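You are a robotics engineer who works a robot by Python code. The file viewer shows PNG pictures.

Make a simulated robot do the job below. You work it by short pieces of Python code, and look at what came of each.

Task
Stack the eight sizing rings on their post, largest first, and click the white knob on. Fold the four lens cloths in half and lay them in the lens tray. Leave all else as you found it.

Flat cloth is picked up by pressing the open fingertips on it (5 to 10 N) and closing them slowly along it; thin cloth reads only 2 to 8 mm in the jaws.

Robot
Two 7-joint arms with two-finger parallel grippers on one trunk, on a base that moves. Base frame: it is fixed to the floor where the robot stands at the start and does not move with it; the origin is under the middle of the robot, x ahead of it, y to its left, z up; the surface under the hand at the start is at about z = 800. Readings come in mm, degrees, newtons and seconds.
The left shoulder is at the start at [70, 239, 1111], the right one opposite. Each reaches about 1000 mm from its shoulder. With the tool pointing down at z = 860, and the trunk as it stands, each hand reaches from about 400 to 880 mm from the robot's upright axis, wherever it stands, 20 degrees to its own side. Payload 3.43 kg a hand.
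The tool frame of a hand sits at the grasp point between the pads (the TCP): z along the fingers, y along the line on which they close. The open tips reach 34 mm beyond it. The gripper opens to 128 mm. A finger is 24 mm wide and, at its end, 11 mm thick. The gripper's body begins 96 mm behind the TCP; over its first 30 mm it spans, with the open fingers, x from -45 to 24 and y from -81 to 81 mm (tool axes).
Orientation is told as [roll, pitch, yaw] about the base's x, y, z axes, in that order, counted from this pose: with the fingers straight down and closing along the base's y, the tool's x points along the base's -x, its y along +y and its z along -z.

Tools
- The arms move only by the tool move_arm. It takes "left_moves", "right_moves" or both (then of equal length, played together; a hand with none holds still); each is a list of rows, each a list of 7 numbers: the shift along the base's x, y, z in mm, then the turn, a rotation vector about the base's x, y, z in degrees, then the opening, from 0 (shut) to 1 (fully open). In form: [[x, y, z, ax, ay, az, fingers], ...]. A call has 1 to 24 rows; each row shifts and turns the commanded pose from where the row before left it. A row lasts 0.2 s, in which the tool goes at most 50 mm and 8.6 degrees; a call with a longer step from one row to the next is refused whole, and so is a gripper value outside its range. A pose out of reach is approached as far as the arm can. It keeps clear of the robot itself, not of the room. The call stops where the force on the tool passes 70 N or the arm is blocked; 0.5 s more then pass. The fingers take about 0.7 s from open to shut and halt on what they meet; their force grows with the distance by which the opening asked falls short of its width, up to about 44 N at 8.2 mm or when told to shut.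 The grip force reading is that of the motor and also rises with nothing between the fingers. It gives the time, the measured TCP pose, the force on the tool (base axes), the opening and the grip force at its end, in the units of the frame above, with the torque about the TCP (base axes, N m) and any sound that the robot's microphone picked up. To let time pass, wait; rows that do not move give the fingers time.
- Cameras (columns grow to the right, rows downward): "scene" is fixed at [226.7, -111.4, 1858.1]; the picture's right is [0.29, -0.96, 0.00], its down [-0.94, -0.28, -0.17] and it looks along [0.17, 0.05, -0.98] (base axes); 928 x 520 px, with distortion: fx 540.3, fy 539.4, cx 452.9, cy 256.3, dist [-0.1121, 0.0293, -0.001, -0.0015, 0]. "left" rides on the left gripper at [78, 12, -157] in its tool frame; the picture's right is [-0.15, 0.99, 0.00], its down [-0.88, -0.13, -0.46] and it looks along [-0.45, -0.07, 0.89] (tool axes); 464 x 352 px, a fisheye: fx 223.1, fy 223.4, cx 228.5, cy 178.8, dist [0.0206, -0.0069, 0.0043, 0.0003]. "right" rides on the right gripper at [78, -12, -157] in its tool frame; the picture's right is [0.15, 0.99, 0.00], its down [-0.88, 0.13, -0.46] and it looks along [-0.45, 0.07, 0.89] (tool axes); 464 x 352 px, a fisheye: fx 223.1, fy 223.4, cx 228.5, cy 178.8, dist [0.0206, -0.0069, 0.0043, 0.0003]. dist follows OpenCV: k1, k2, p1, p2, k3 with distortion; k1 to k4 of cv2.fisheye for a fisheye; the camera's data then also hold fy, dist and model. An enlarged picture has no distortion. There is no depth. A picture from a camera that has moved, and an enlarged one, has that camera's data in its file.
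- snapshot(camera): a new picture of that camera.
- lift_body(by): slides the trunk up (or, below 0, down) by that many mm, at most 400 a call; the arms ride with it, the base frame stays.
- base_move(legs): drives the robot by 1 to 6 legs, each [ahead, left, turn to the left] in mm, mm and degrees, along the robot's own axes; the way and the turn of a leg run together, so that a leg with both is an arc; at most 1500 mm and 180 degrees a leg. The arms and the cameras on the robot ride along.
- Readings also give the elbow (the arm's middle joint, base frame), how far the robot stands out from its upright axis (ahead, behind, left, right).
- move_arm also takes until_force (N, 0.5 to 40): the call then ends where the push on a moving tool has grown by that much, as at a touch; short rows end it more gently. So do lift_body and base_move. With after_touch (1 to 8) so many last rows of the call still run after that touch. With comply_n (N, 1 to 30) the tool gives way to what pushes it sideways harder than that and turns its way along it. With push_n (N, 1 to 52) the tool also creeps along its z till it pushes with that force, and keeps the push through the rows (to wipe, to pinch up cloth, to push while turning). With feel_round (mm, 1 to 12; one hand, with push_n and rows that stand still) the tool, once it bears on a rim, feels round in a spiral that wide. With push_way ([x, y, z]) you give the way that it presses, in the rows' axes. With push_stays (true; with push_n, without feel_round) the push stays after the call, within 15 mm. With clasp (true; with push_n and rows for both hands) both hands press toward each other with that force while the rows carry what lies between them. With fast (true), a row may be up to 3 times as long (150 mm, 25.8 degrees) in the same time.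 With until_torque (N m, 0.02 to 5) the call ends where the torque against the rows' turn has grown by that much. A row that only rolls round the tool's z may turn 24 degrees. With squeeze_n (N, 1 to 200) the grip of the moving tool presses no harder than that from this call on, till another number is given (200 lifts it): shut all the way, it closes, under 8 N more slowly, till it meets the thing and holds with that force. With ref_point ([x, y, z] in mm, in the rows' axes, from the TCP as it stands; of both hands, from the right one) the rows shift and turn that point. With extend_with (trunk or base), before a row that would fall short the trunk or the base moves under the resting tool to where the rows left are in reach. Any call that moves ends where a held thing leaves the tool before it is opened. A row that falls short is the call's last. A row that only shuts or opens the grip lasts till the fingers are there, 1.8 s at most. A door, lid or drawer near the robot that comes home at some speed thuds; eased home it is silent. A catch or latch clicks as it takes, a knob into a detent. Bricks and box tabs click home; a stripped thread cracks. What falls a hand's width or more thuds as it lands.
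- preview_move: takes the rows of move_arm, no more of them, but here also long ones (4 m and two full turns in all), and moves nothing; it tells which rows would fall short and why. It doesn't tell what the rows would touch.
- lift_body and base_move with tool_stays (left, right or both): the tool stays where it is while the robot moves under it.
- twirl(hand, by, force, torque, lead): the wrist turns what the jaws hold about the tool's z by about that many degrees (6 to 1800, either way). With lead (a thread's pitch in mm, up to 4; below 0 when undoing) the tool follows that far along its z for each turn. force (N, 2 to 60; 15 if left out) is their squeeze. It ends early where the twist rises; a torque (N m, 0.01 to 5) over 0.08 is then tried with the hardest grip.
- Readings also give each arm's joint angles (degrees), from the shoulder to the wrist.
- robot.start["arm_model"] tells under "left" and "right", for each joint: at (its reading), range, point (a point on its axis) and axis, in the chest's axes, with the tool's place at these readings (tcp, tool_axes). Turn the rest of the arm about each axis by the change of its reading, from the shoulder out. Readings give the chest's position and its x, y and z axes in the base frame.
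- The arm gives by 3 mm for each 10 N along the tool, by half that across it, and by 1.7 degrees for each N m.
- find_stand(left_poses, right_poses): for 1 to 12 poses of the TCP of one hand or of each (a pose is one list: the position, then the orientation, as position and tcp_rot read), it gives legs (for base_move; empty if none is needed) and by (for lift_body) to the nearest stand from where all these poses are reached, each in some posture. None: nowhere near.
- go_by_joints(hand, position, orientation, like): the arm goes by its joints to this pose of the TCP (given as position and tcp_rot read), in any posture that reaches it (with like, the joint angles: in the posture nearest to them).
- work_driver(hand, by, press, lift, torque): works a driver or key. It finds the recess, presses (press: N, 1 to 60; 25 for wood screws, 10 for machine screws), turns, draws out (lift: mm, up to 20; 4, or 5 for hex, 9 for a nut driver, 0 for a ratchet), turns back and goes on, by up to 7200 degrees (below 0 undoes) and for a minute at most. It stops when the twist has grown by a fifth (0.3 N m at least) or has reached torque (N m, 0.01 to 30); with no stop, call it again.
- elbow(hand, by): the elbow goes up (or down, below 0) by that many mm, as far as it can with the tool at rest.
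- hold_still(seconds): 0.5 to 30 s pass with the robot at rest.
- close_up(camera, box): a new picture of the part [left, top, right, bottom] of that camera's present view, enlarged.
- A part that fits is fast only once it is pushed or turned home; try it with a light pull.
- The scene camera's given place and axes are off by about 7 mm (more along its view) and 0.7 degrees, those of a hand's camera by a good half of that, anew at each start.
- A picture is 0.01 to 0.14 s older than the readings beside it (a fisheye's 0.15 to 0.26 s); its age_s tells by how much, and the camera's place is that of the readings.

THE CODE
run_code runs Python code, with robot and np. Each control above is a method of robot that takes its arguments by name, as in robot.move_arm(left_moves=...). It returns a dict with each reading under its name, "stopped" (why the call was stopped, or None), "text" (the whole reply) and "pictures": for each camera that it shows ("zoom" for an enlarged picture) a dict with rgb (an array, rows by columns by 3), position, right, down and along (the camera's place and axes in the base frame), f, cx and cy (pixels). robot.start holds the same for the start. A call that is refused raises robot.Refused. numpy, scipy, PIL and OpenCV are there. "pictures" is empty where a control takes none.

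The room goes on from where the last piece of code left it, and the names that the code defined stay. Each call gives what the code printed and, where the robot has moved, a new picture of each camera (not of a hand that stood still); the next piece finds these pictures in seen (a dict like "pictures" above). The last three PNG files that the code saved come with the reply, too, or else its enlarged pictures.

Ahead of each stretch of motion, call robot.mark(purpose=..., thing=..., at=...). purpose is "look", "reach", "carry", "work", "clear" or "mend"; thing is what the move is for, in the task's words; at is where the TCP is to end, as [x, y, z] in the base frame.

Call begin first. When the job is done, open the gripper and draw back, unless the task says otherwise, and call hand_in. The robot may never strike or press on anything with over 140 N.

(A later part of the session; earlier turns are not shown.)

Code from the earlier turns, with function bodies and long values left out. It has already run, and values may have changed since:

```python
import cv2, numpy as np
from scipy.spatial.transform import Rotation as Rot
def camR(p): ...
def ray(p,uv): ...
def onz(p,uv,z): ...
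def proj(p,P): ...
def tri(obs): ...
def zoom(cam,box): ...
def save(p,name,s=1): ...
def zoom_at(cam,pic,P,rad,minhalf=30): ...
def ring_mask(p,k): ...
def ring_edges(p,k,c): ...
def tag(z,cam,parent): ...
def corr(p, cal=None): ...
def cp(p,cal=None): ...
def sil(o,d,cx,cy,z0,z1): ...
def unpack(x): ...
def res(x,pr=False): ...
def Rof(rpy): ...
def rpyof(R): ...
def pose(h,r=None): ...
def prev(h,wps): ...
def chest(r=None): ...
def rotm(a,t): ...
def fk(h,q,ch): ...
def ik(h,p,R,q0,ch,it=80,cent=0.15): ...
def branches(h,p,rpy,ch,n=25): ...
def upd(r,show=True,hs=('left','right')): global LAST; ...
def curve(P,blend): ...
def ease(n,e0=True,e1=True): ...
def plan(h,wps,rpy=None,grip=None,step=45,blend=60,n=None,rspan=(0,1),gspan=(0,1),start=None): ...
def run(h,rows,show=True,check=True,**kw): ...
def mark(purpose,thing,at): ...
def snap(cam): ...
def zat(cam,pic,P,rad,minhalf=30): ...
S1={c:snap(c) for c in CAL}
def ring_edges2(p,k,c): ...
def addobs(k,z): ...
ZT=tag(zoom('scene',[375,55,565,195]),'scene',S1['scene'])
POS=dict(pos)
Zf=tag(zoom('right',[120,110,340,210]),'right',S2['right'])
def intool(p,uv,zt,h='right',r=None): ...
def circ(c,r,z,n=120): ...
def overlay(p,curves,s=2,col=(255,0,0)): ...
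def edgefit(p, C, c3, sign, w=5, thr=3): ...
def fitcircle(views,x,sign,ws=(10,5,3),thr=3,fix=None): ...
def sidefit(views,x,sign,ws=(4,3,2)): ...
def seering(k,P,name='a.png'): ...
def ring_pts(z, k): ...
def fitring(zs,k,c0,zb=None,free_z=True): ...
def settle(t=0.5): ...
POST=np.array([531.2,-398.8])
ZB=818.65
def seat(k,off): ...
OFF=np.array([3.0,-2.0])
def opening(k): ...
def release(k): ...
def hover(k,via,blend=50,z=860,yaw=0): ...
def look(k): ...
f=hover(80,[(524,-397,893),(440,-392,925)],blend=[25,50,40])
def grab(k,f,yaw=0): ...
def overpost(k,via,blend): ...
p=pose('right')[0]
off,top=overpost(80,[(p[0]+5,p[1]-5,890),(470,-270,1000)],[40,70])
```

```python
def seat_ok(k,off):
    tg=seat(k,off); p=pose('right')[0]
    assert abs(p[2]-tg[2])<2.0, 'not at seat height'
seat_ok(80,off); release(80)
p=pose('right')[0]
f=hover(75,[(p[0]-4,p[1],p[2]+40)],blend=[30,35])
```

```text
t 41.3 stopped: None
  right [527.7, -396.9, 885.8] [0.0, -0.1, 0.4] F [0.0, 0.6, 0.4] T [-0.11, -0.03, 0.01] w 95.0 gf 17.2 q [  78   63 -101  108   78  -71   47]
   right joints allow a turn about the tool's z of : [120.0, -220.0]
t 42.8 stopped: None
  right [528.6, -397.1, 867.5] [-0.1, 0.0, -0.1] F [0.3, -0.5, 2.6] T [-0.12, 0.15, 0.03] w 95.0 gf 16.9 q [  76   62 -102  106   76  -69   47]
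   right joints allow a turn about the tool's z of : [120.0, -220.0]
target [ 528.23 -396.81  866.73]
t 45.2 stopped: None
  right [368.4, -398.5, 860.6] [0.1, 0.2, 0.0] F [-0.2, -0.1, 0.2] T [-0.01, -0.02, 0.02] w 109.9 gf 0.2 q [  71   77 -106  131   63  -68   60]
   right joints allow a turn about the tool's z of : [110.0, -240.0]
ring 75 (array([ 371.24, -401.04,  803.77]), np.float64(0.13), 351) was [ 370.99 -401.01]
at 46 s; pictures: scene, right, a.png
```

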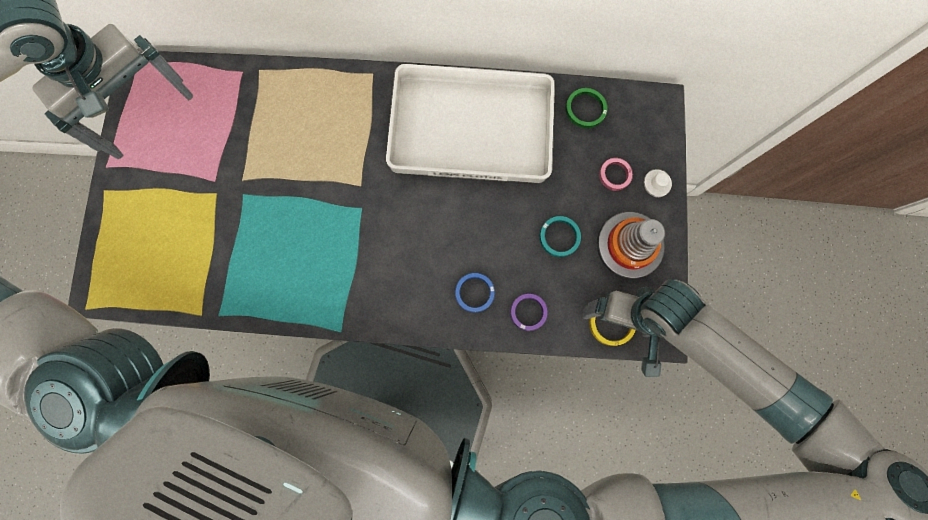

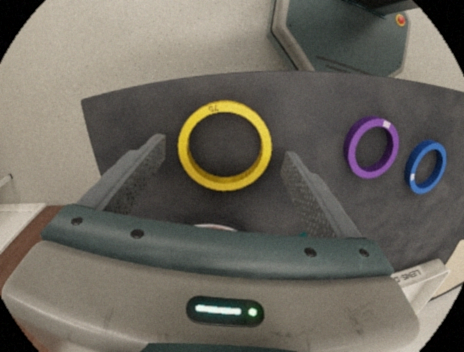

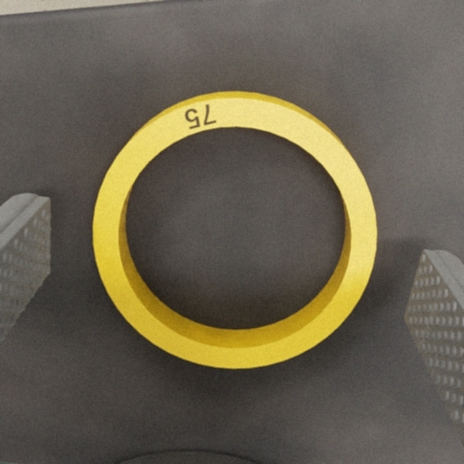

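```python
grab(75,f)
p=pose('right')[0]
off,top=overpost(75,[(p[0]+8,p[1],1000)],[75])
s=cp(S1['scene'])
T=onz(s,[(684,85),(687,362),(71,315)],803.5); print(T)
U=(T[2]-T[1])[:2]; U/=np.linalg.norm(U); V=np.array([U[1],-U[0]]); print(U,V,np.degrees(np.arctan2(V[1],V[0])))
uvof=lambda P: np.c_[np.atleast_2d(P)[:,:2]@U,np.atleast_2d(P)[:,:2]@V]
print('table',uvof(T))
Zw=tag(zoom('scene',[0,110,130,190]),'scene',S1['scene']); save(Zw,'b.png')
print('wall foot',uvof(onz(s,[(3,152),(85,155),(690,195)],3)))
print('ring70',uvof(np.array([*POS[70],0])))
```

```text
t 48.8 stopped: None
  right [368.0, -398.9, 837.4] [-0.3, 0.1, -0.1] F [-1.4, 0.5, 2.3] T [0.15, 0.01, 0.05] w 90.0 gf 17.2 q [  68   75 -107  129   60  -66   61]
   left_mean force : [0.51, 0.19, 0.51]
   right_mean force : [0.28, -0.26, 0.33]
   right joints allow a turn about the tool's z of : [110.0, -240.0]
t 51.1 stopped: None
  right [529.0, -397.2, 987.4] [0.2, -0.1, -0.1] F [-0.2, 0.2, 0.1] T [-0.06, -0.06, 0.03] w 90.0 gf 16.8 q [ 88  66 -97 112  85 -81  47]
   right joints allow a turn about the tool's z of : [120.0, -220.0]
in hand [  2.88  -2.07 -33.86] (np.float64(0.14), 259) post top (array([ 531.17, -398.95,  930.6 ,   23.85]), np.float64(0.11254502064272032), 99)
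[[ 917.93 -437.35  803.5 ]
 [ 337.47 -567.25  803.5 ]
 [  64.29  646.06  803.5 ]]
[-0.22  0.98] [0.98 0.22] 12.688889457079872
table [[-628.29  799.45]
 [-627.53  204.63]
 [ 616.16  204.63]]
wall foot [[1617.32  809.1 ]
 [1269.29  814.48]
 [-997.62  817.48]]
ring70 [[-409.67  719.59]]
at 52 s; pictures: scene, right, a.png, b.png
```

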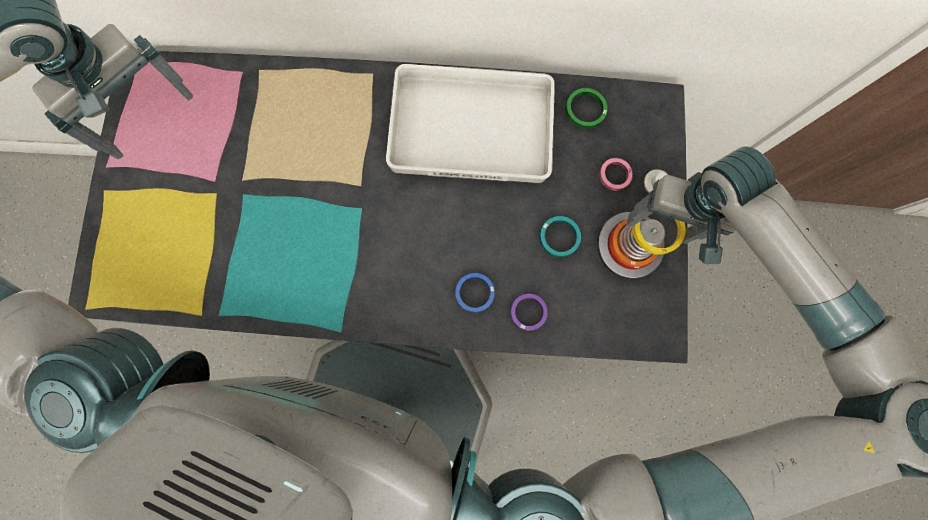

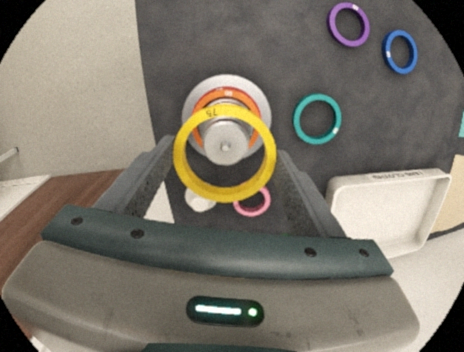

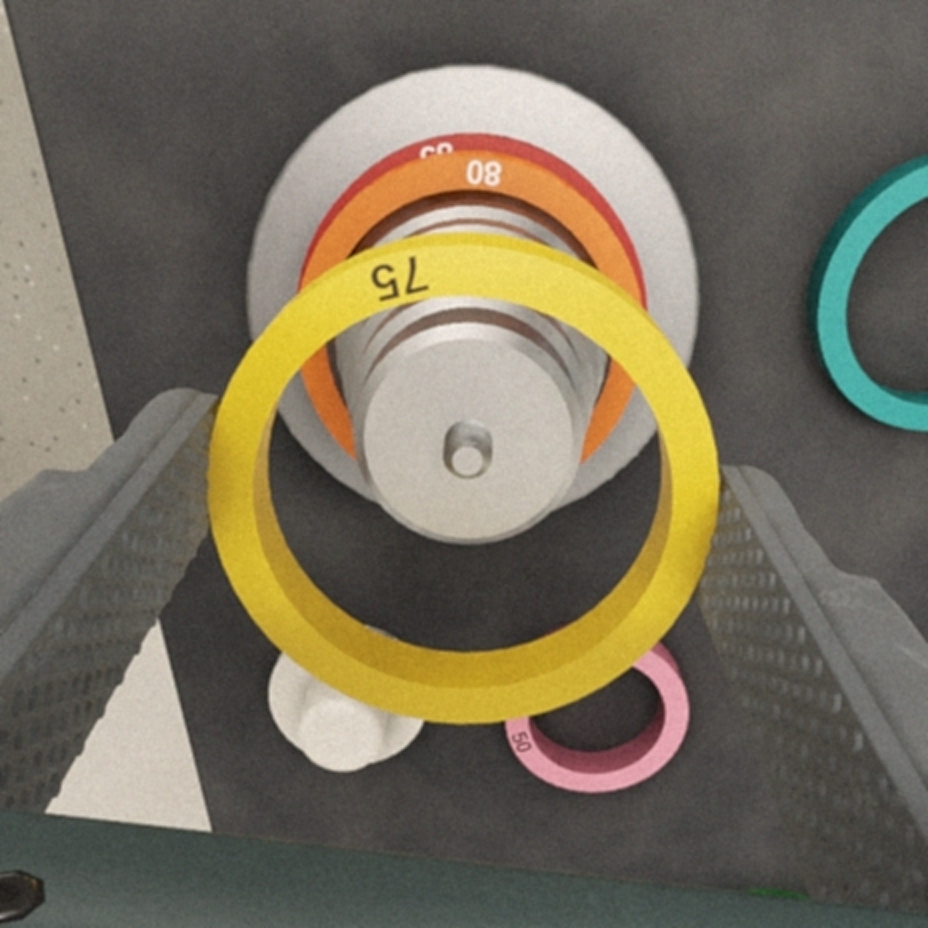

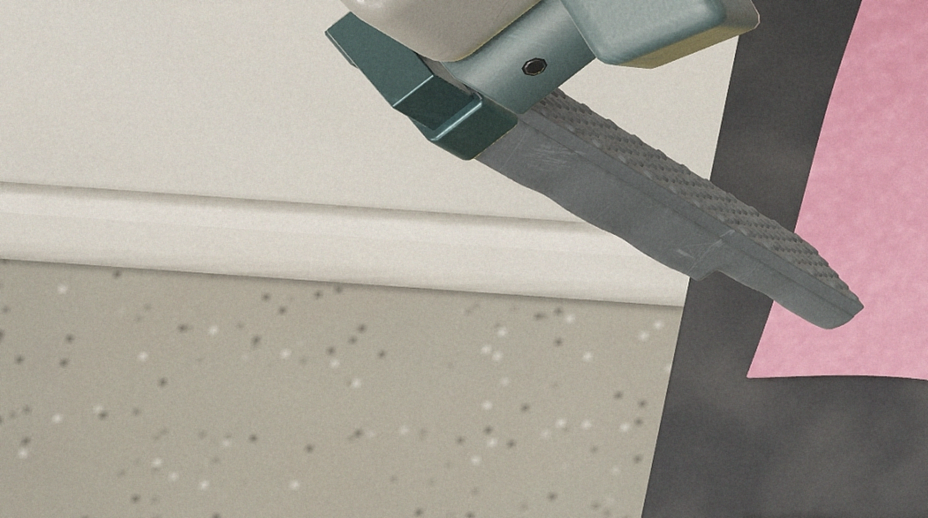

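```python
seat_ok(75,off)
qs=cp(ZT); qf=cp(Zf)
for z in (830,835,840,845,850):
    a=uvof(onz(qs,[(200,411),(715,445)],z)); b=uvof(onz(qf,(np.array([(240,548),(850,505)])+.5)/2-.5,z))
    print(z,'near inner rim',a.ravel(),b.ravel())
for z in (835,840,845):
    print(z,'right outer',uvof(onz(qs,[(771,110),(758,420)],z)).ravel(),'left outer',uvof(onz(qs,[(191,70),(160,385)],z)).ravel(),'far outer',uvof(onz(qs,[(230,37),(735,71)],z)).ravel(), 'right cam right outer',uvof(onz(qf,(np.array([(197,580),(228,700)])+.5)/2-.5,z)).ravel())
```

```text
t 52.8 stopped: None
  right [527.8, -396.7, 899.3] [-0.1, -0.2, 0.2] F [0.5, -0.3, -0.4] T [0.06, 0.1, 0.02] w 90.0 gf 16.3 q [ 78  64 -99 109  78 -73  47]
   right joints allow a turn about the tool's z of : [120.0, -220.0]
t 54.6 stopped: stopped in row 5 (right hand): the force on the tool changed by as much as was asked; the commanded pose now lies on the row's line, as far along as the tool got
  right [527.8, -397.4, 881.5] [0.1, 0.1, -0.1] F [0.0, -0.3, 0.6] T [0.02, -0.03, 0.05] w 90.0 gf 16.7 q [  78   63 -102  107   78  -70   47]
   right joints allow a turn about the tool's z of : [120.0, -220.0]
   stopped in row 5 (right hand) : the force on the tool changed by as much as was asked; the commanded pose now lies on the row's line, as far along as the tool got
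target [ 528.32 -396.73  880.51]
830 near inner rim [ -27.52  554.9  -313.3   556.28] [-316.66  558.16  -25.41  558.37]
835 near inner rim [ -28.15  553.15 -312.54  554.51] [-314.99  555.65  -27.8   555.86]
840 near inner rim [ -28.77  551.39 -311.78  552.75] [-313.32  553.14  -30.18  553.35]
845 near inner rim [ -29.4   549.63 -311.02  550.99] [-311.65  550.63  -32.56  550.83]
850 near inner rim [ -30.03  547.88 -310.26  549.23] [-309.98  548.12  -34.94  548.32]
835 right outer [-335.89  755.86 -335.64  570.67] left outer [ -4.86 755.6   -4.77 566.51] far outer [ -25.24  777.63 -314.46  778.34] right cam right outer [-339.4   571.39 -339.35  644.65]
840 right outer [-335.02  753.11 -334.77  568.83] left outer [ -5.6  752.85  -5.51 564.69] far outer [ -25.88  774.77 -313.69  775.48] right cam right outer [-337.38  568.66 -337.34  640.88]
845 right outer [-334.14  750.36 -333.89  566.99] left outer [ -6.34 750.11  -6.26 562.87] far outer [ -26.52  771.92 -312.92  772.63] right cam right outer [-335.37  565.92 -335.32  637.12]
at 55 s; pictures: scene, right
```

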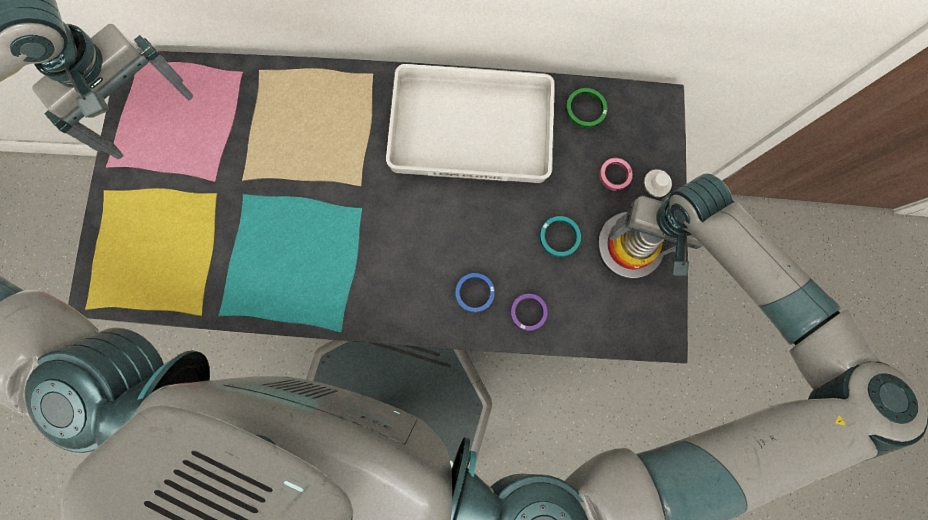

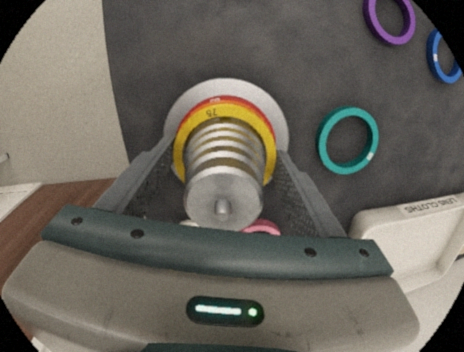

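```python
release(75)
_op=opening
opening=lambda k: (k+16+14)/128 if k==70 else _op(k)
p=pose('right')[0]
f=hover(70,[(p[0]+4,p[1],p[2]+40),(620,-392,925)],blend=[25,40,30],yaw=-15)
```

```text
t 58.6 stopped: None
  right [789.6, -237.6, 860.0] [-0.1, -0.3, -14.9] F [0.2, -0.2, 0.3] T [0.01, 0.01, 0.02] w 99.1 gf 0.1 q [ 76  18 -93  42  87 -75  39]
   right joints allow a turn about the tool's z of : [130.0, -210.0]
ring 70 (array([ 792.19, -242.45,  803.31]), np.float64(0.06), 339) was [ 792.   -241.61]
at 59 s; pictures: scene, right, a.png
```

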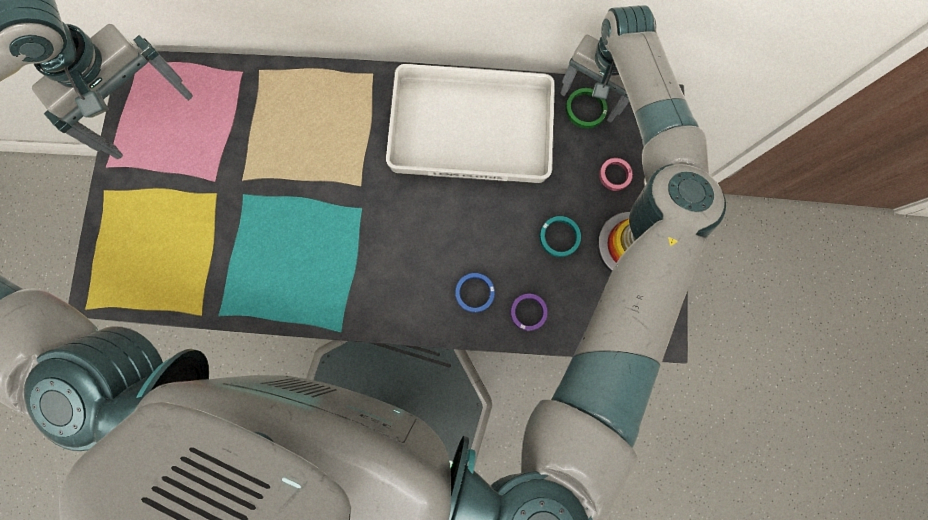

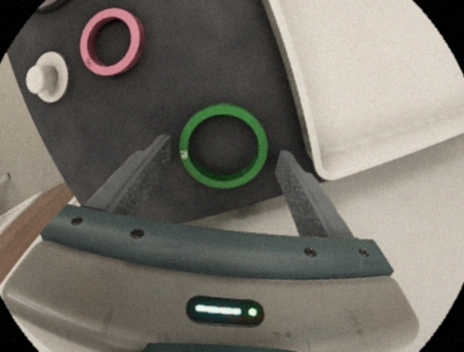

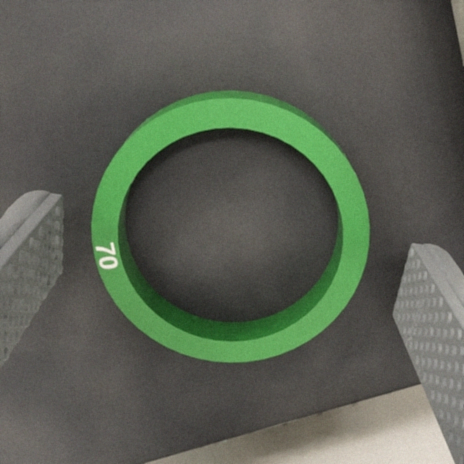

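```python
s=snap('right'); K1=zat('right',s,(674,-420,820),45); save(K1,'b.png',2)
grab(70,f,yaw=-15)
p=pose('right')[0]
off,top=overpost(70,[(p[0]-3,p[1]-3,900),(650,-330,1000)],[35,60])
```

```text
t 61.1 stopped: None
  right [789.3, -240.2, 837.5] [-0.2, 0.2, -14.9] F [0.2, -0.3, 0.4] T [0.03, 0.01, 0.01] w 84.2 gf 16.7 q [ 74  16 -93  37  86 -74  36]
   left_mean force : [0.08, -0.07, 0.24]
   right_mean force : [0.25, 0.02, 0.18]
   right joints allow a turn about the tool's z of : [130.0, -200.0]
t 64.0 stopped: None
  right [527.9, -397.2, 988.4] [0.2, 0.0, -0.1] F [0.6, 0.1, -0.4] T [-0.01, 0.07, 0.04] w 84.2 gf 16.7 q [ 86  66 -96 112  85 -82  47]
   right joints allow a turn about the tool's z of : [120.0, -220.0]
in hand [  3.27  -2.09 -34.08] (np.float64(0.11), 221) post top (array([ 531.11, -398.8 ,  930.6 ,   23.85]), np.float64(0.11892414529184592), 99)
at 65 s; pictures: scene, right, b.png, a.png
```

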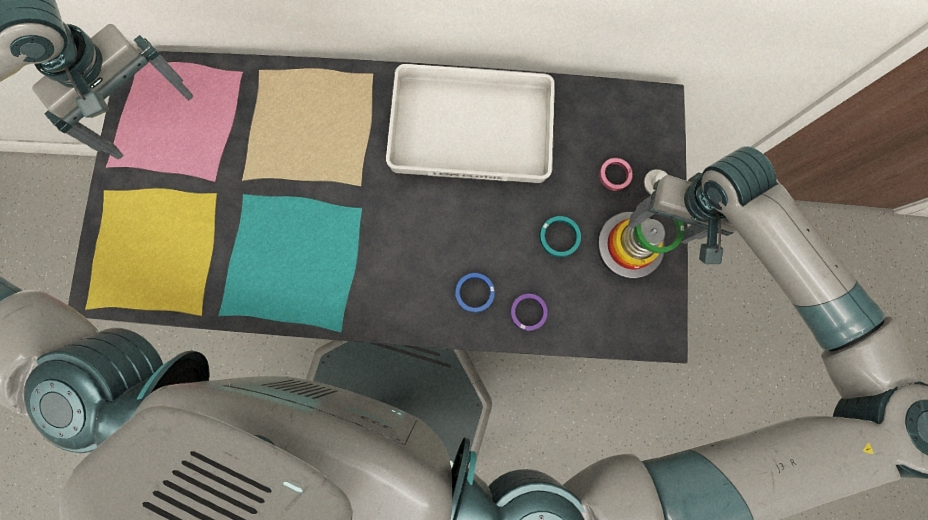

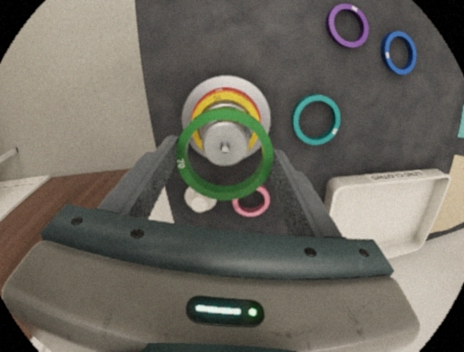

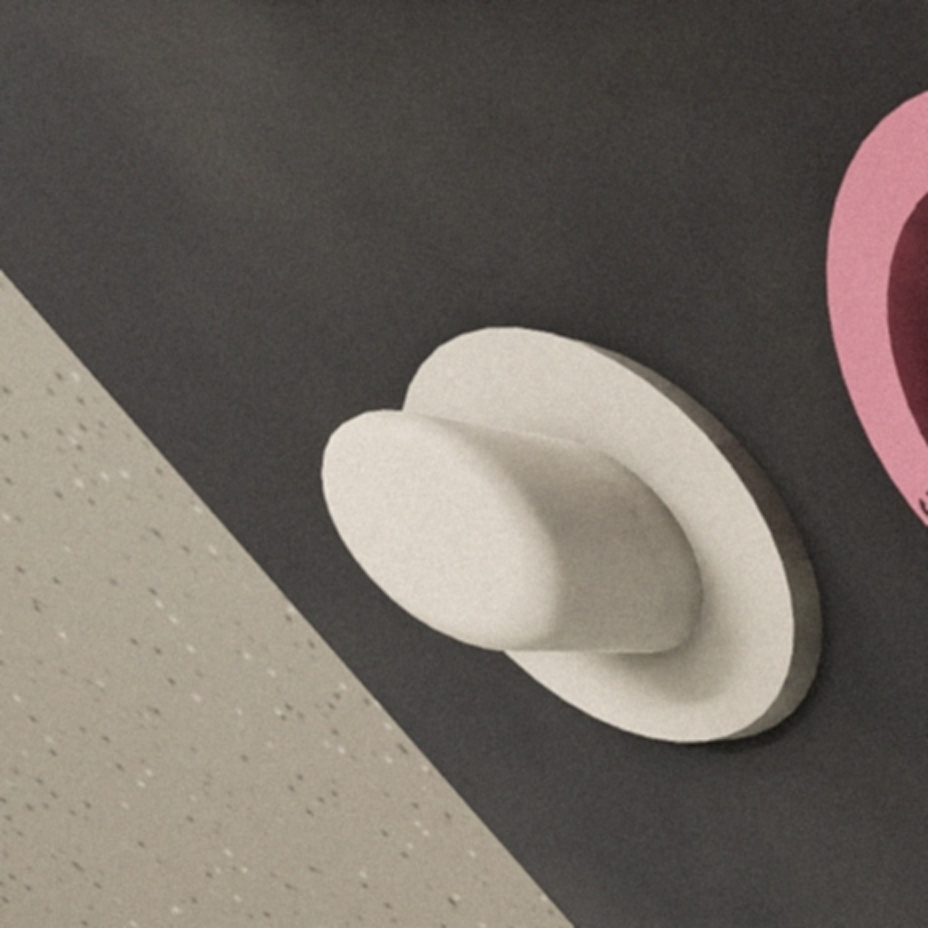

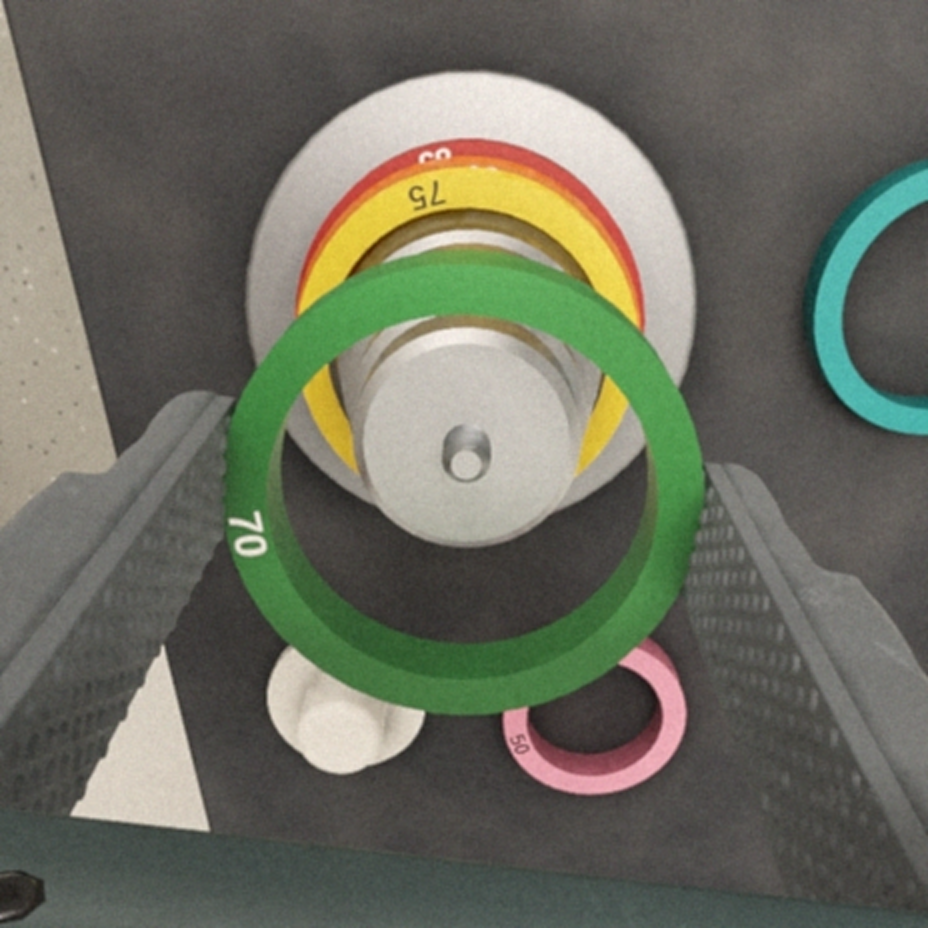

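```python
seat_ok(70,off); release(70)
p=pose('right')[0]
f=hover(65,[(p[0],p[1],998),(504,-256,998)],blend=[25,55,20])
```

```text
t 65.7 stopped: None
  right [528.3, -396.4, 913.1] [0.2, 0.0, 0.0] F [-0.1, -0.3, 0.2] T [0.05, -0.04, 0.03] w 84.2 gf 17.1 q [ 79  64 -98 109  79 -75  47]
   right joints allow a turn about the tool's z of : [120.0, -220.0]
t 67.1 stopped: None
  right [528.1, -396.9, 895.1] [-0.3, 0.0, -0.1] F [0.1, -0.1, 3.5] T [-0.04, 0.07, -0.01] w 84.2 gf 17.7 q [  79   64 -100  108   78  -72   47]
   right joints allow a turn about the tool's z of : [120.0, -220.0]
target [ 527.93 -396.71  894.73]
t 70.2 stopped: None
  right [503.7, -254.6, 860.1] [-0.1, 0.1, 0.0] F [0.4, 0.2, 0.0] T [-0.06, 0.02, 0.03] w 100.3 gf 0.0 q [  74   49 -102  115   70  -74   70]
   right joints allow a turn about the tool's z of : [110.0, -250.0]
ring 65 (array([ 506.78, -256.61,  803.45]), np.float64(0.05), 328) was [ 506.09 -256.93]
at 71 s; pictures: scene, right, a.png
```

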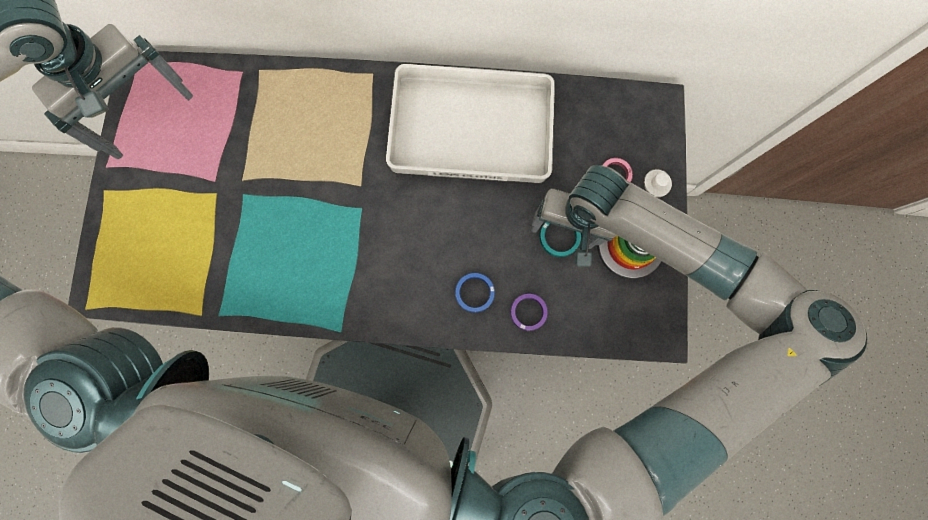

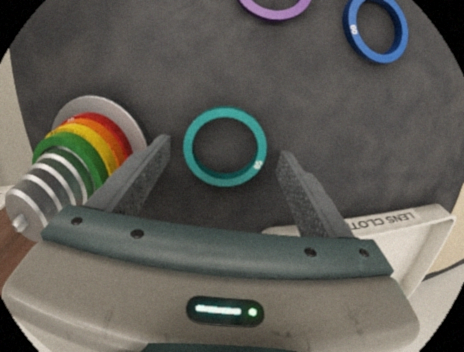

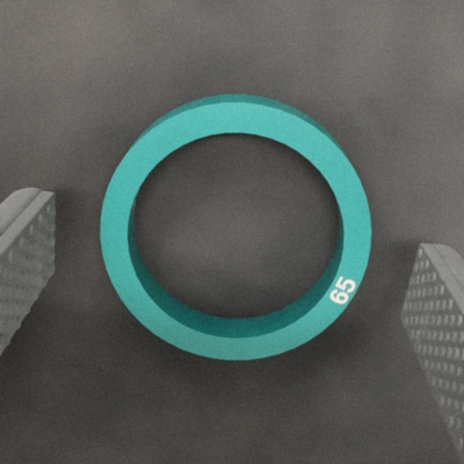

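```python
s=snap('right'); K2=zat('right',s,(531,-399,900),80); save(K2,'b.png',2)
grab(65,f)
p=pose('right')[0]
off,top=overpost(65,[(p[0],p[1],1000)],[55])
```

```text
t 73.0 stopped: None
  right [503.2, -254.8, 837.0] [-0.1, 0.0, -0.1] F [0.4, 0.0, -0.2] T [-0.02, 0.03, 0.03] w 79.7 gf 16.7 q [  72   49 -102  113   68  -72   69]
   left_mean force : [0.0, -0.33, 0.24]
   right_mean force : [0.52, -0.06, 0.17]
   right joints allow a turn about the tool's z of : [110.0, -250.0]
t 75.1 stopped: None
  right [528.8, -397.2, 988.2] [0.3, 0.1, 0.0] F [0.4, 0.5, -0.1] T [-0.07, 0.06, 0.0] w 79.7 gf 21.8 q [ 87  66 -96 112  86 -82  46]
   right joints allow a turn about the tool's z of : [120.0, -210.0]
in hand [  3.39  -2.09 -33.76] (np.float64(0.18), 249) post top (array([ 531.54, -398.84,  930.6 ,   23.85]), np.float64(0.11780694184354523), 106)
at 76 s; pictures: scene, right, b.png, a.png
```

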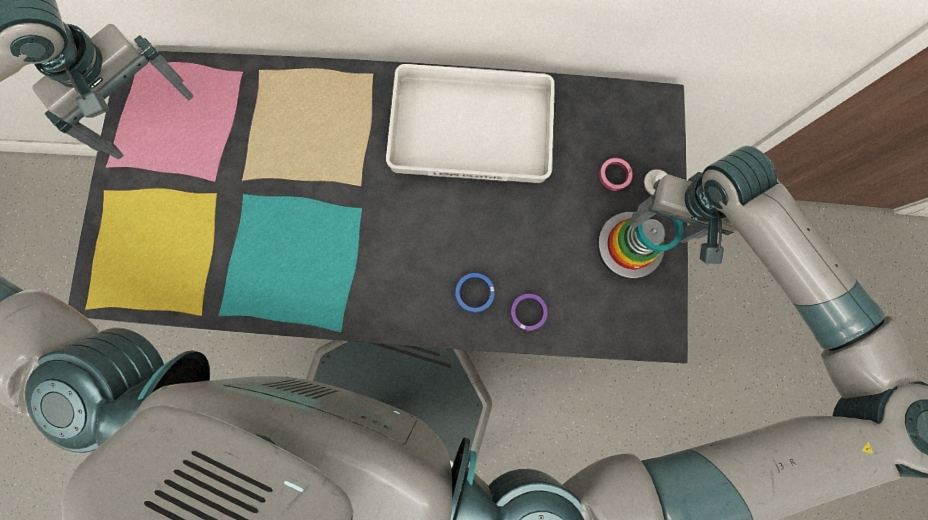

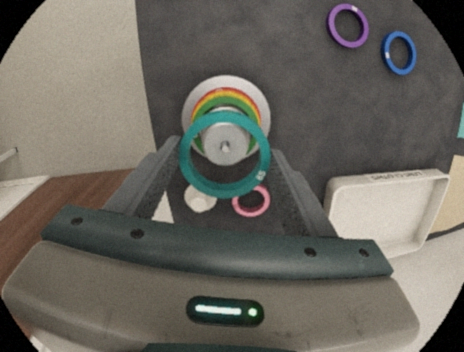

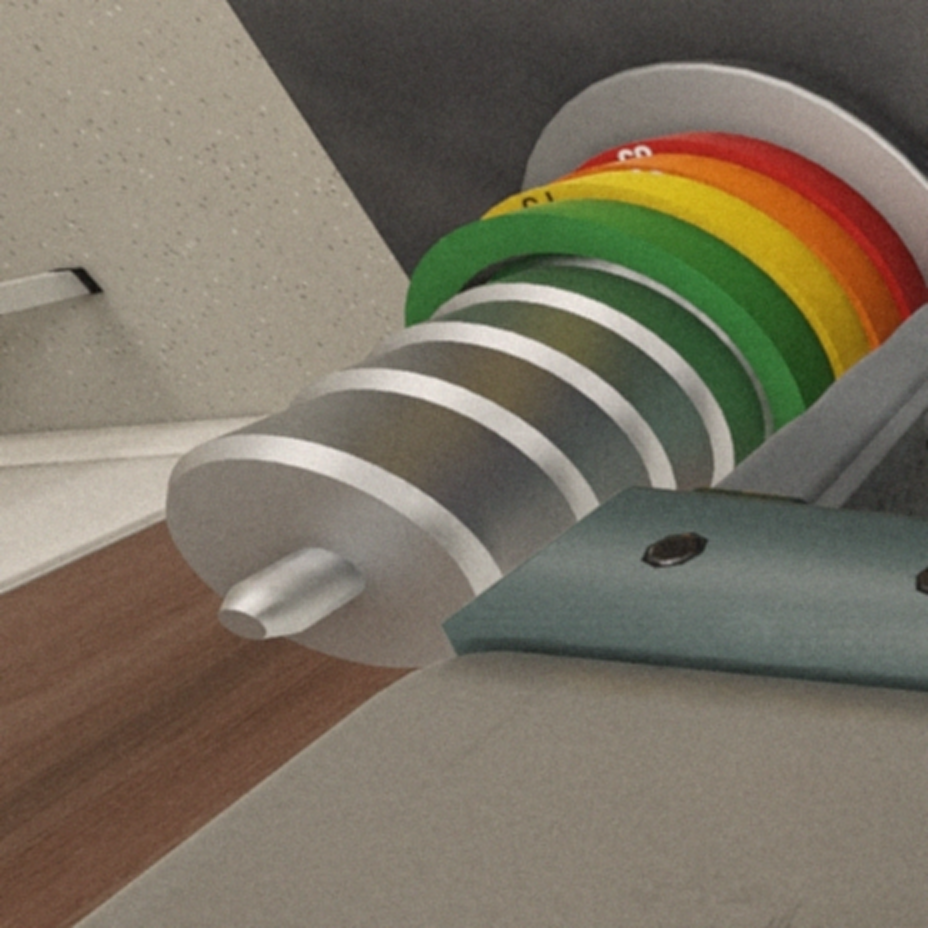

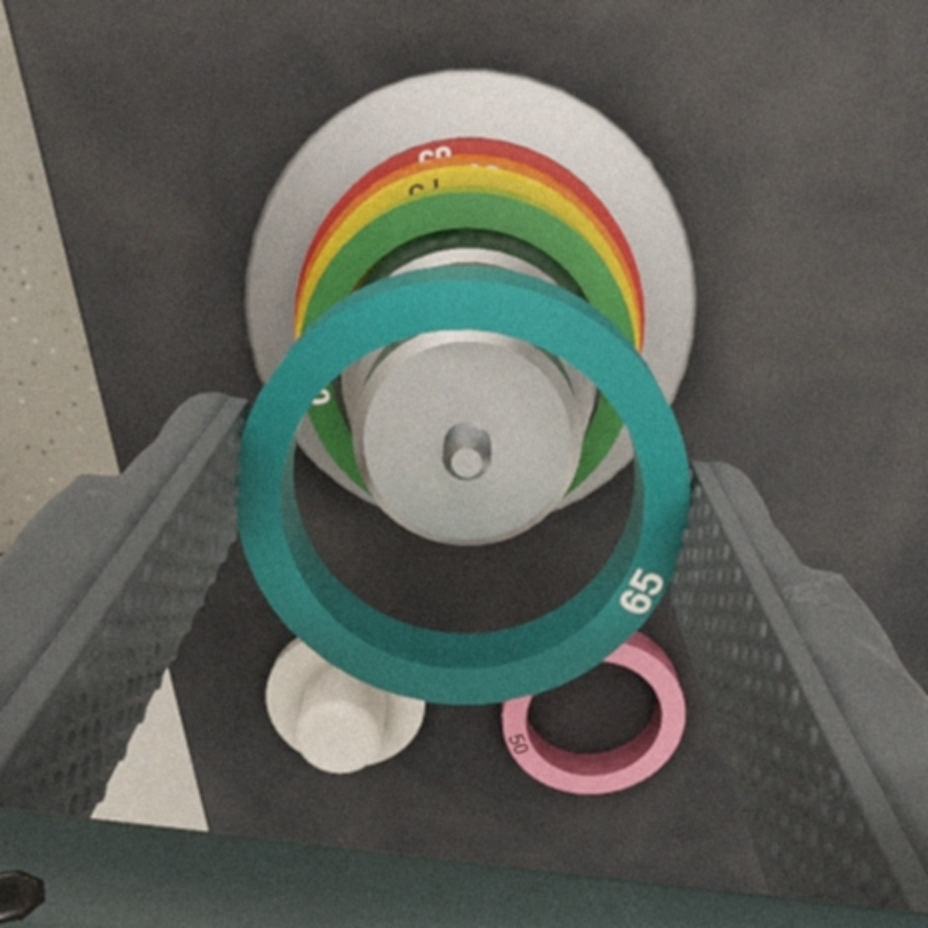

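```python
seat_ok(65,off); release(65)
p=pose('right')[0]
f=hover(60,[(p[0]-4,p[1],p[2]+38),(448,-390,945)],blend=[22,40,35])
```

```text
t 76.6 stopped: None
  right [527.3, -397.2, 927.3] [-0.2, 0.0, 0.0] F [0.4, -0.4, 0.1] T [0.06, 0.06, 0.01] w 79.7 gf 21.3 q [ 80  65 -98 110  80 -76  47]
   right joints allow a turn about the tool's z of : [120.0, -220.0]
t 78.4 stopped: stopped in row 5 (right hand): the force on the tool changed by as much as was asked; the commanded pose now lies on the row's line, as far along as the tool got
  right [528.3, -396.1, 908.8] [-0.1, 0.0, 0.0] F [0.4, -0.1, 0.3] T [0.02, 0.03, 0.03] w 79.7 gf 21.4 q [ 79  64 -99 109  79 -74  47]
   right joints allow a turn about the tool's z of : [120.0, -220.0]
   stopped in row 5 (right hand) : the force on the tool changed by as much as was asked; the commanded pose now lies on the row's line, as far along as the tool got
target [ 527.81 -396.71  908.41]
t 81.8 stopped: None
  right [345.8, -122.7, 860.0] [0.1, 0.3, 0.4] F [0.4, 0.2, 0.0] T [-0.02, 0.05, 0.02] w 95.8 gf 0.1 q [  66   34 -103  136   57  -87  105]
   right joints allow a turn about the tool's z of : [90.0, -300.0]
ring 60 (array([ 349.64, -124.8 ,  803.58]), np.float64(0.04), 322) was [ 349.13 -125.22]
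at 82 s; pictures: scene, right, a.png
```

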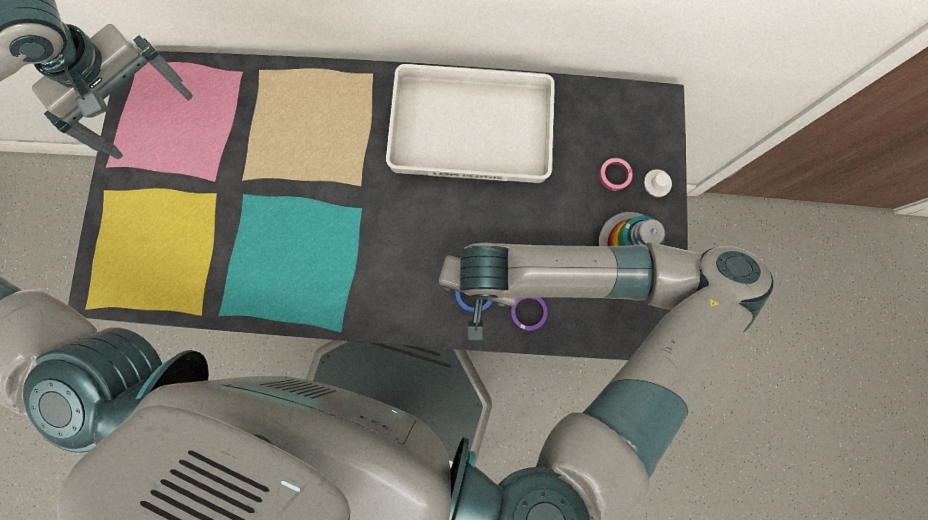

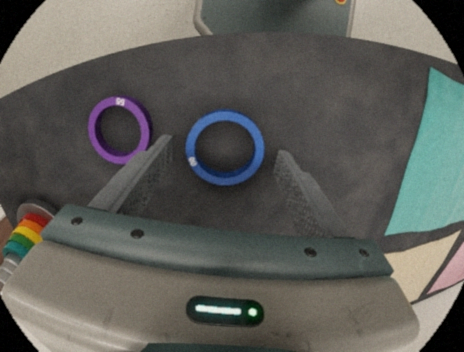

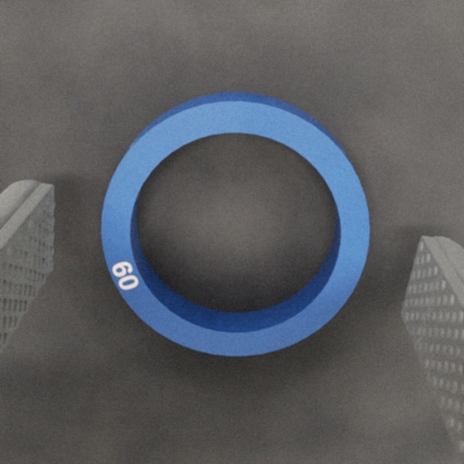

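```python
def good(off,top): 
    assert np.linalg.norm(off-[3,-2,-33.9])<2 and np.linalg.norm(top[0][:2]-POST)<1.0 and top[2]>60
grab(60,f)
p=pose('right')[0]
off,top=overpost(60,[(p[0]+5,p[1]-2,880),(470,-290,1000)],[28,60])
good(off,top)
seat_ok(60,off); release(60)
p=pose('right')[0]
f=hover(55,[(p[0]-4,p[1],p[2]+34),(448,-388,950)],blend=[22,40,38],z=856)
```

```text
t 84.7 stopped: None
  right [346.8, -122.9, 837.5] [0.0, 0.2, -0.1] F [0.2, 0.2, 0.0] T [-0.06, 0.05, 0.02] w 74.6 gf 16.8 q [  64   34 -104  134   54  -86  104]
   left_mean force : [0.44, -0.55, 0.45]
   right_mean force : [0.43, -0.09, 0.23]
   right joints allow a turn about the tool's z of : [90.0, -300.0]
t 87.3 stopped: None
  right [528.9, -397.2, 987.8] [-0.1, -0.3, -0.1] F [0.3, 0.2, -0.4] T [-0.04, 0.04, 0.04] w 74.6 gf 16.5 q [ 85  66 -94 113  84 -82  47]
   right joints allow a turn about the tool's z of : [120.0, -220.0]
in hand [  3.13  -2.21 -33.61] (np.float64(0.19), 211) post top (array([ 531.47, -398.84,  930.6 ,   23.85]), np.float64(0.10188779142100657), 81)
t 88.7 stopped: None
  right [527.7, -396.6, 940.9] [-0.2, 0.0, -0.1] F [0.6, -0.5, -0.2] T [0.08, 0.1, 0.02] w 74.6 gf 16.3 q [ 80  65 -96 111  81 -78  47]
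   right joints allow a turn about the tool's z of : [120.0, -220.0]
t 90.5 stopped: stopped in row 5 (right hand): the force on the tool changed by as much as was asked; the commanded pose now lies on the row's line, as far along as the tool got
  right [528.7, -396.4, 923.4] [0.3, 0.2, -0.1] F [0.4, 0.0, 0.1] T [-0.01, 0.05, 0.02] w 74.6 gf 16.6 q [ 78  64 -96 110  80 -76  46]
   right joints allow a turn about the tool's z of : [120.0, -220.0]
   stopped in row 5 (right hand) : the force on the tool changed by as much as was asked; the commanded pose now lies on the row's line, as far along as the tool got
target [ 528.07 -396.59  922.26]
t 93.4 stopped: None
  right [339.6, -234.2, 855.7] [-0.2, 0.0, 0.3] F [0.4, 0.0, 0.0] T [-0.03, 0.06, 0.02] w 90.7 gf 0.0 q [  64   53 -103  140   54  -82   91]
   right joints allow a turn about the tool's z of : [90.0, -280.0]
ring 55 (array([ 343.21, -236.45,  803.62]), np.float64(0.04), 335) was [ 342.85 -236.64]
at 94 s; pictures: scene, right, a.png
```

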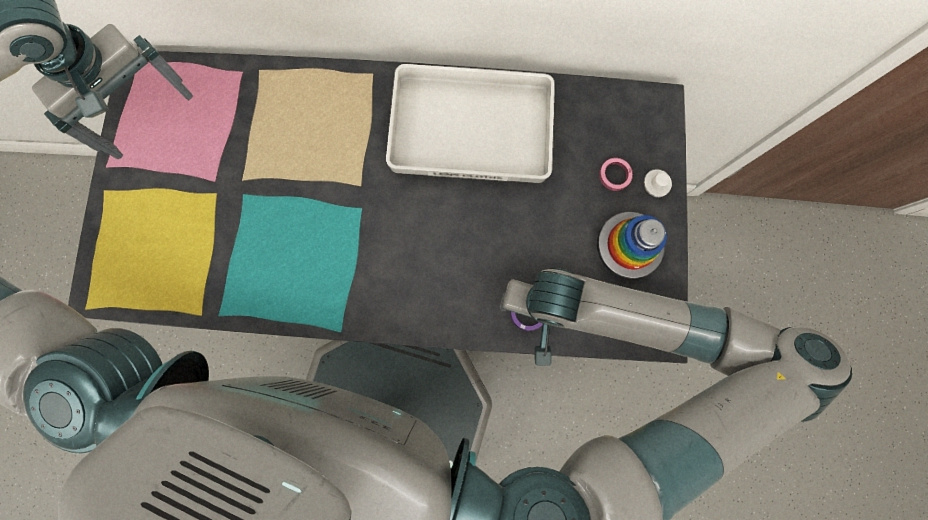

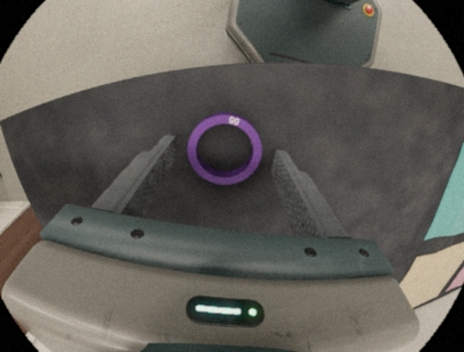

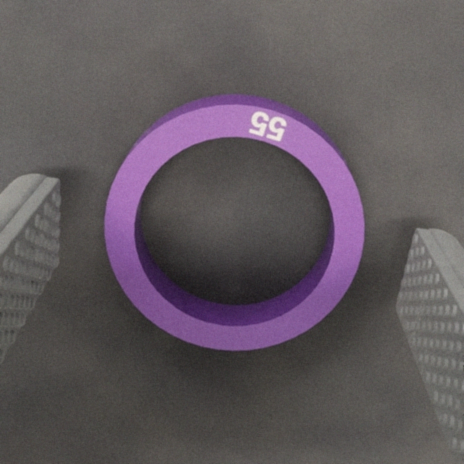

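```python
grab(55,f)
p=pose('right')[0]
off,top=overpost(55,[(p[0]+4,p[1]-2,868),(455,-325,1000)],[22,55])
good(off,top)
seat_ok(55,off); release(55)
p=pose('right')[0]
f=hover(50,[(p[0]+3,p[1],p[2]+45),(620,-372,982)],blend=[22,45,30],yaw=-35)
```

```text
t 95.9 stopped: None
  right [339.5, -234.3, 837.5] [-0.2, -0.1, -0.1] F [0.3, -0.6, 0.0] T [0.11, 0.04, 0.01] w 69.6 gf 12.7 q [  62   53 -104  138   51  -80   91]
   left_mean force : [0.45, -0.49, -0.02]
   right_mean force : [0.39, -0.21, -0.06]
   right joints allow a turn about the tool's z of : [90.0, -280.0]
t 98.3 stopped: None
  right [529.2, -398.0, 988.6] [0.3, -0.1, -0.1] F [0.2, -0.2, -0.3] T [0.01, 0.01, 0.0] w 69.6 gf 16.8 q [ 84  66 -93 112  85 -83  46]
   right joints allow a turn about the tool's z of : [120.0, -210.0]
in hand [  3.43  -1.99 -33.88] (np.float64(0.17), 170) post top (array([ 531.45, -398.73,  930.6 ,   23.85]), np.float64(0.11066316161222112), 78)
t 99.6 stopped: None
  right [527.2, -397.1, 955.9] [0.3, 0.1, -0.1] F [0.1, 0.2, 0.0] T [-0.04, -0.01, 0.01] w 69.6 gf 17.1 q [ 81  66 -94 112  82 -80  47]
   right joints allow a turn about the tool's z of : [120.0, -220.0]
t 101.1 stopped: None
  right [527.7, -396.8, 936.8] [-0.2, 0.0, 0.4] F [0.5, 0.2, 2.9] T [0.06, 0.06, 0.04] w 69.6 gf 16.6 q [ 79  65 -95 111  80 -78  47]
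   right joints allow a turn about the tool's z of : [120.0, -220.0]
target [ 527.77 -396.81  936.53]
t 104.0 stopped: None
  right [665.9, -330.7, 860.7] [-0.3, -0.1, -35.2] F [0.1, -0.4, 0.1] T [0.06, 0.01, 0.0] w 85.4 gf 0.0 q [ 74  43 -94  80  80 -74  74]
   right joints allow a turn about the tool's z of : [100.0, -240.0]
ring 50 (array([ 665.54, -336.94,  803.76]), np.float64(0.09), 301) was [ 667.21 -335.  ]
at 105 s; pictures: scene, right, a.png
```

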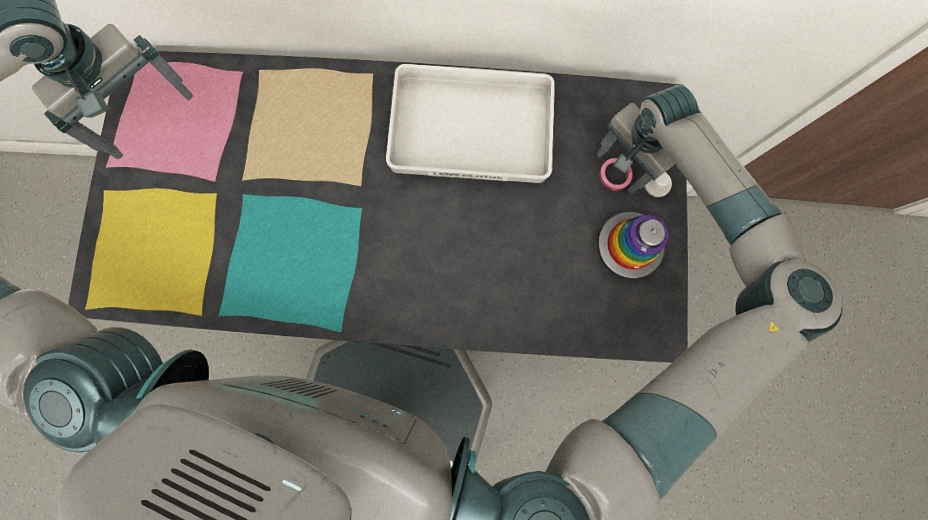

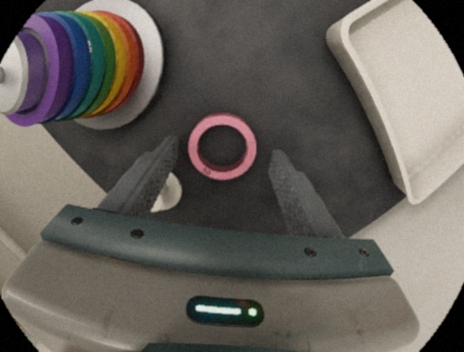

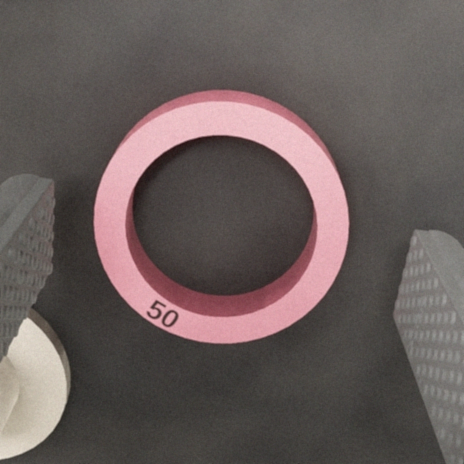

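```python
s=snap('right'); K3=zat('right',s,(531,-399,890),95); save(K3,'b.png',2)
grab(50,f,yaw=-35)
p=pose('right')[0]
off,top=overpost(50,[(p[0],p[1],1000)],[58])
s=snap('right'); K4=zat('right',s,(674,-420,820),45); save(K4,'c.png',2)
```

```text
t 106.8 stopped: None
  right [664.2, -333.9, 837.5] [0.0, 0.0, -35.1] F [0.2, -0.3, -0.2] T [0.05, 0.03, 0.01] w 65.0 gf 16.4 q [ 72  43 -94  79  80 -72  73]
   left_mean force : [0.64, 0.29, 0.01]
   right_mean force : [0.41, -0.15, 0.05]
   right joints allow a turn about the tool's z of : [100.0, -240.0]
t 109.0 stopped: None
  right [528.1, -396.5, 987.9] [-0.1, 0.1, 0.2] F [1.0, 0.3, 0.1] T [-0.07, 0.19, 0.0] w 65.0 gf 16.5 q [ 83  66 -92 112  84 -84  47]
   right joints allow a turn about the tool's z of : [120.0, -220.0]
in hand [  2.7   -2.27 -33.73] (np.float64(0.17), 227) post top (array([ 531.69, -398.88,  930.6 ,   23.85]), np.float64(0.10781763402113143), 63)
at 109 s; pictures: scene, right, b.png, a.png, c.png
```

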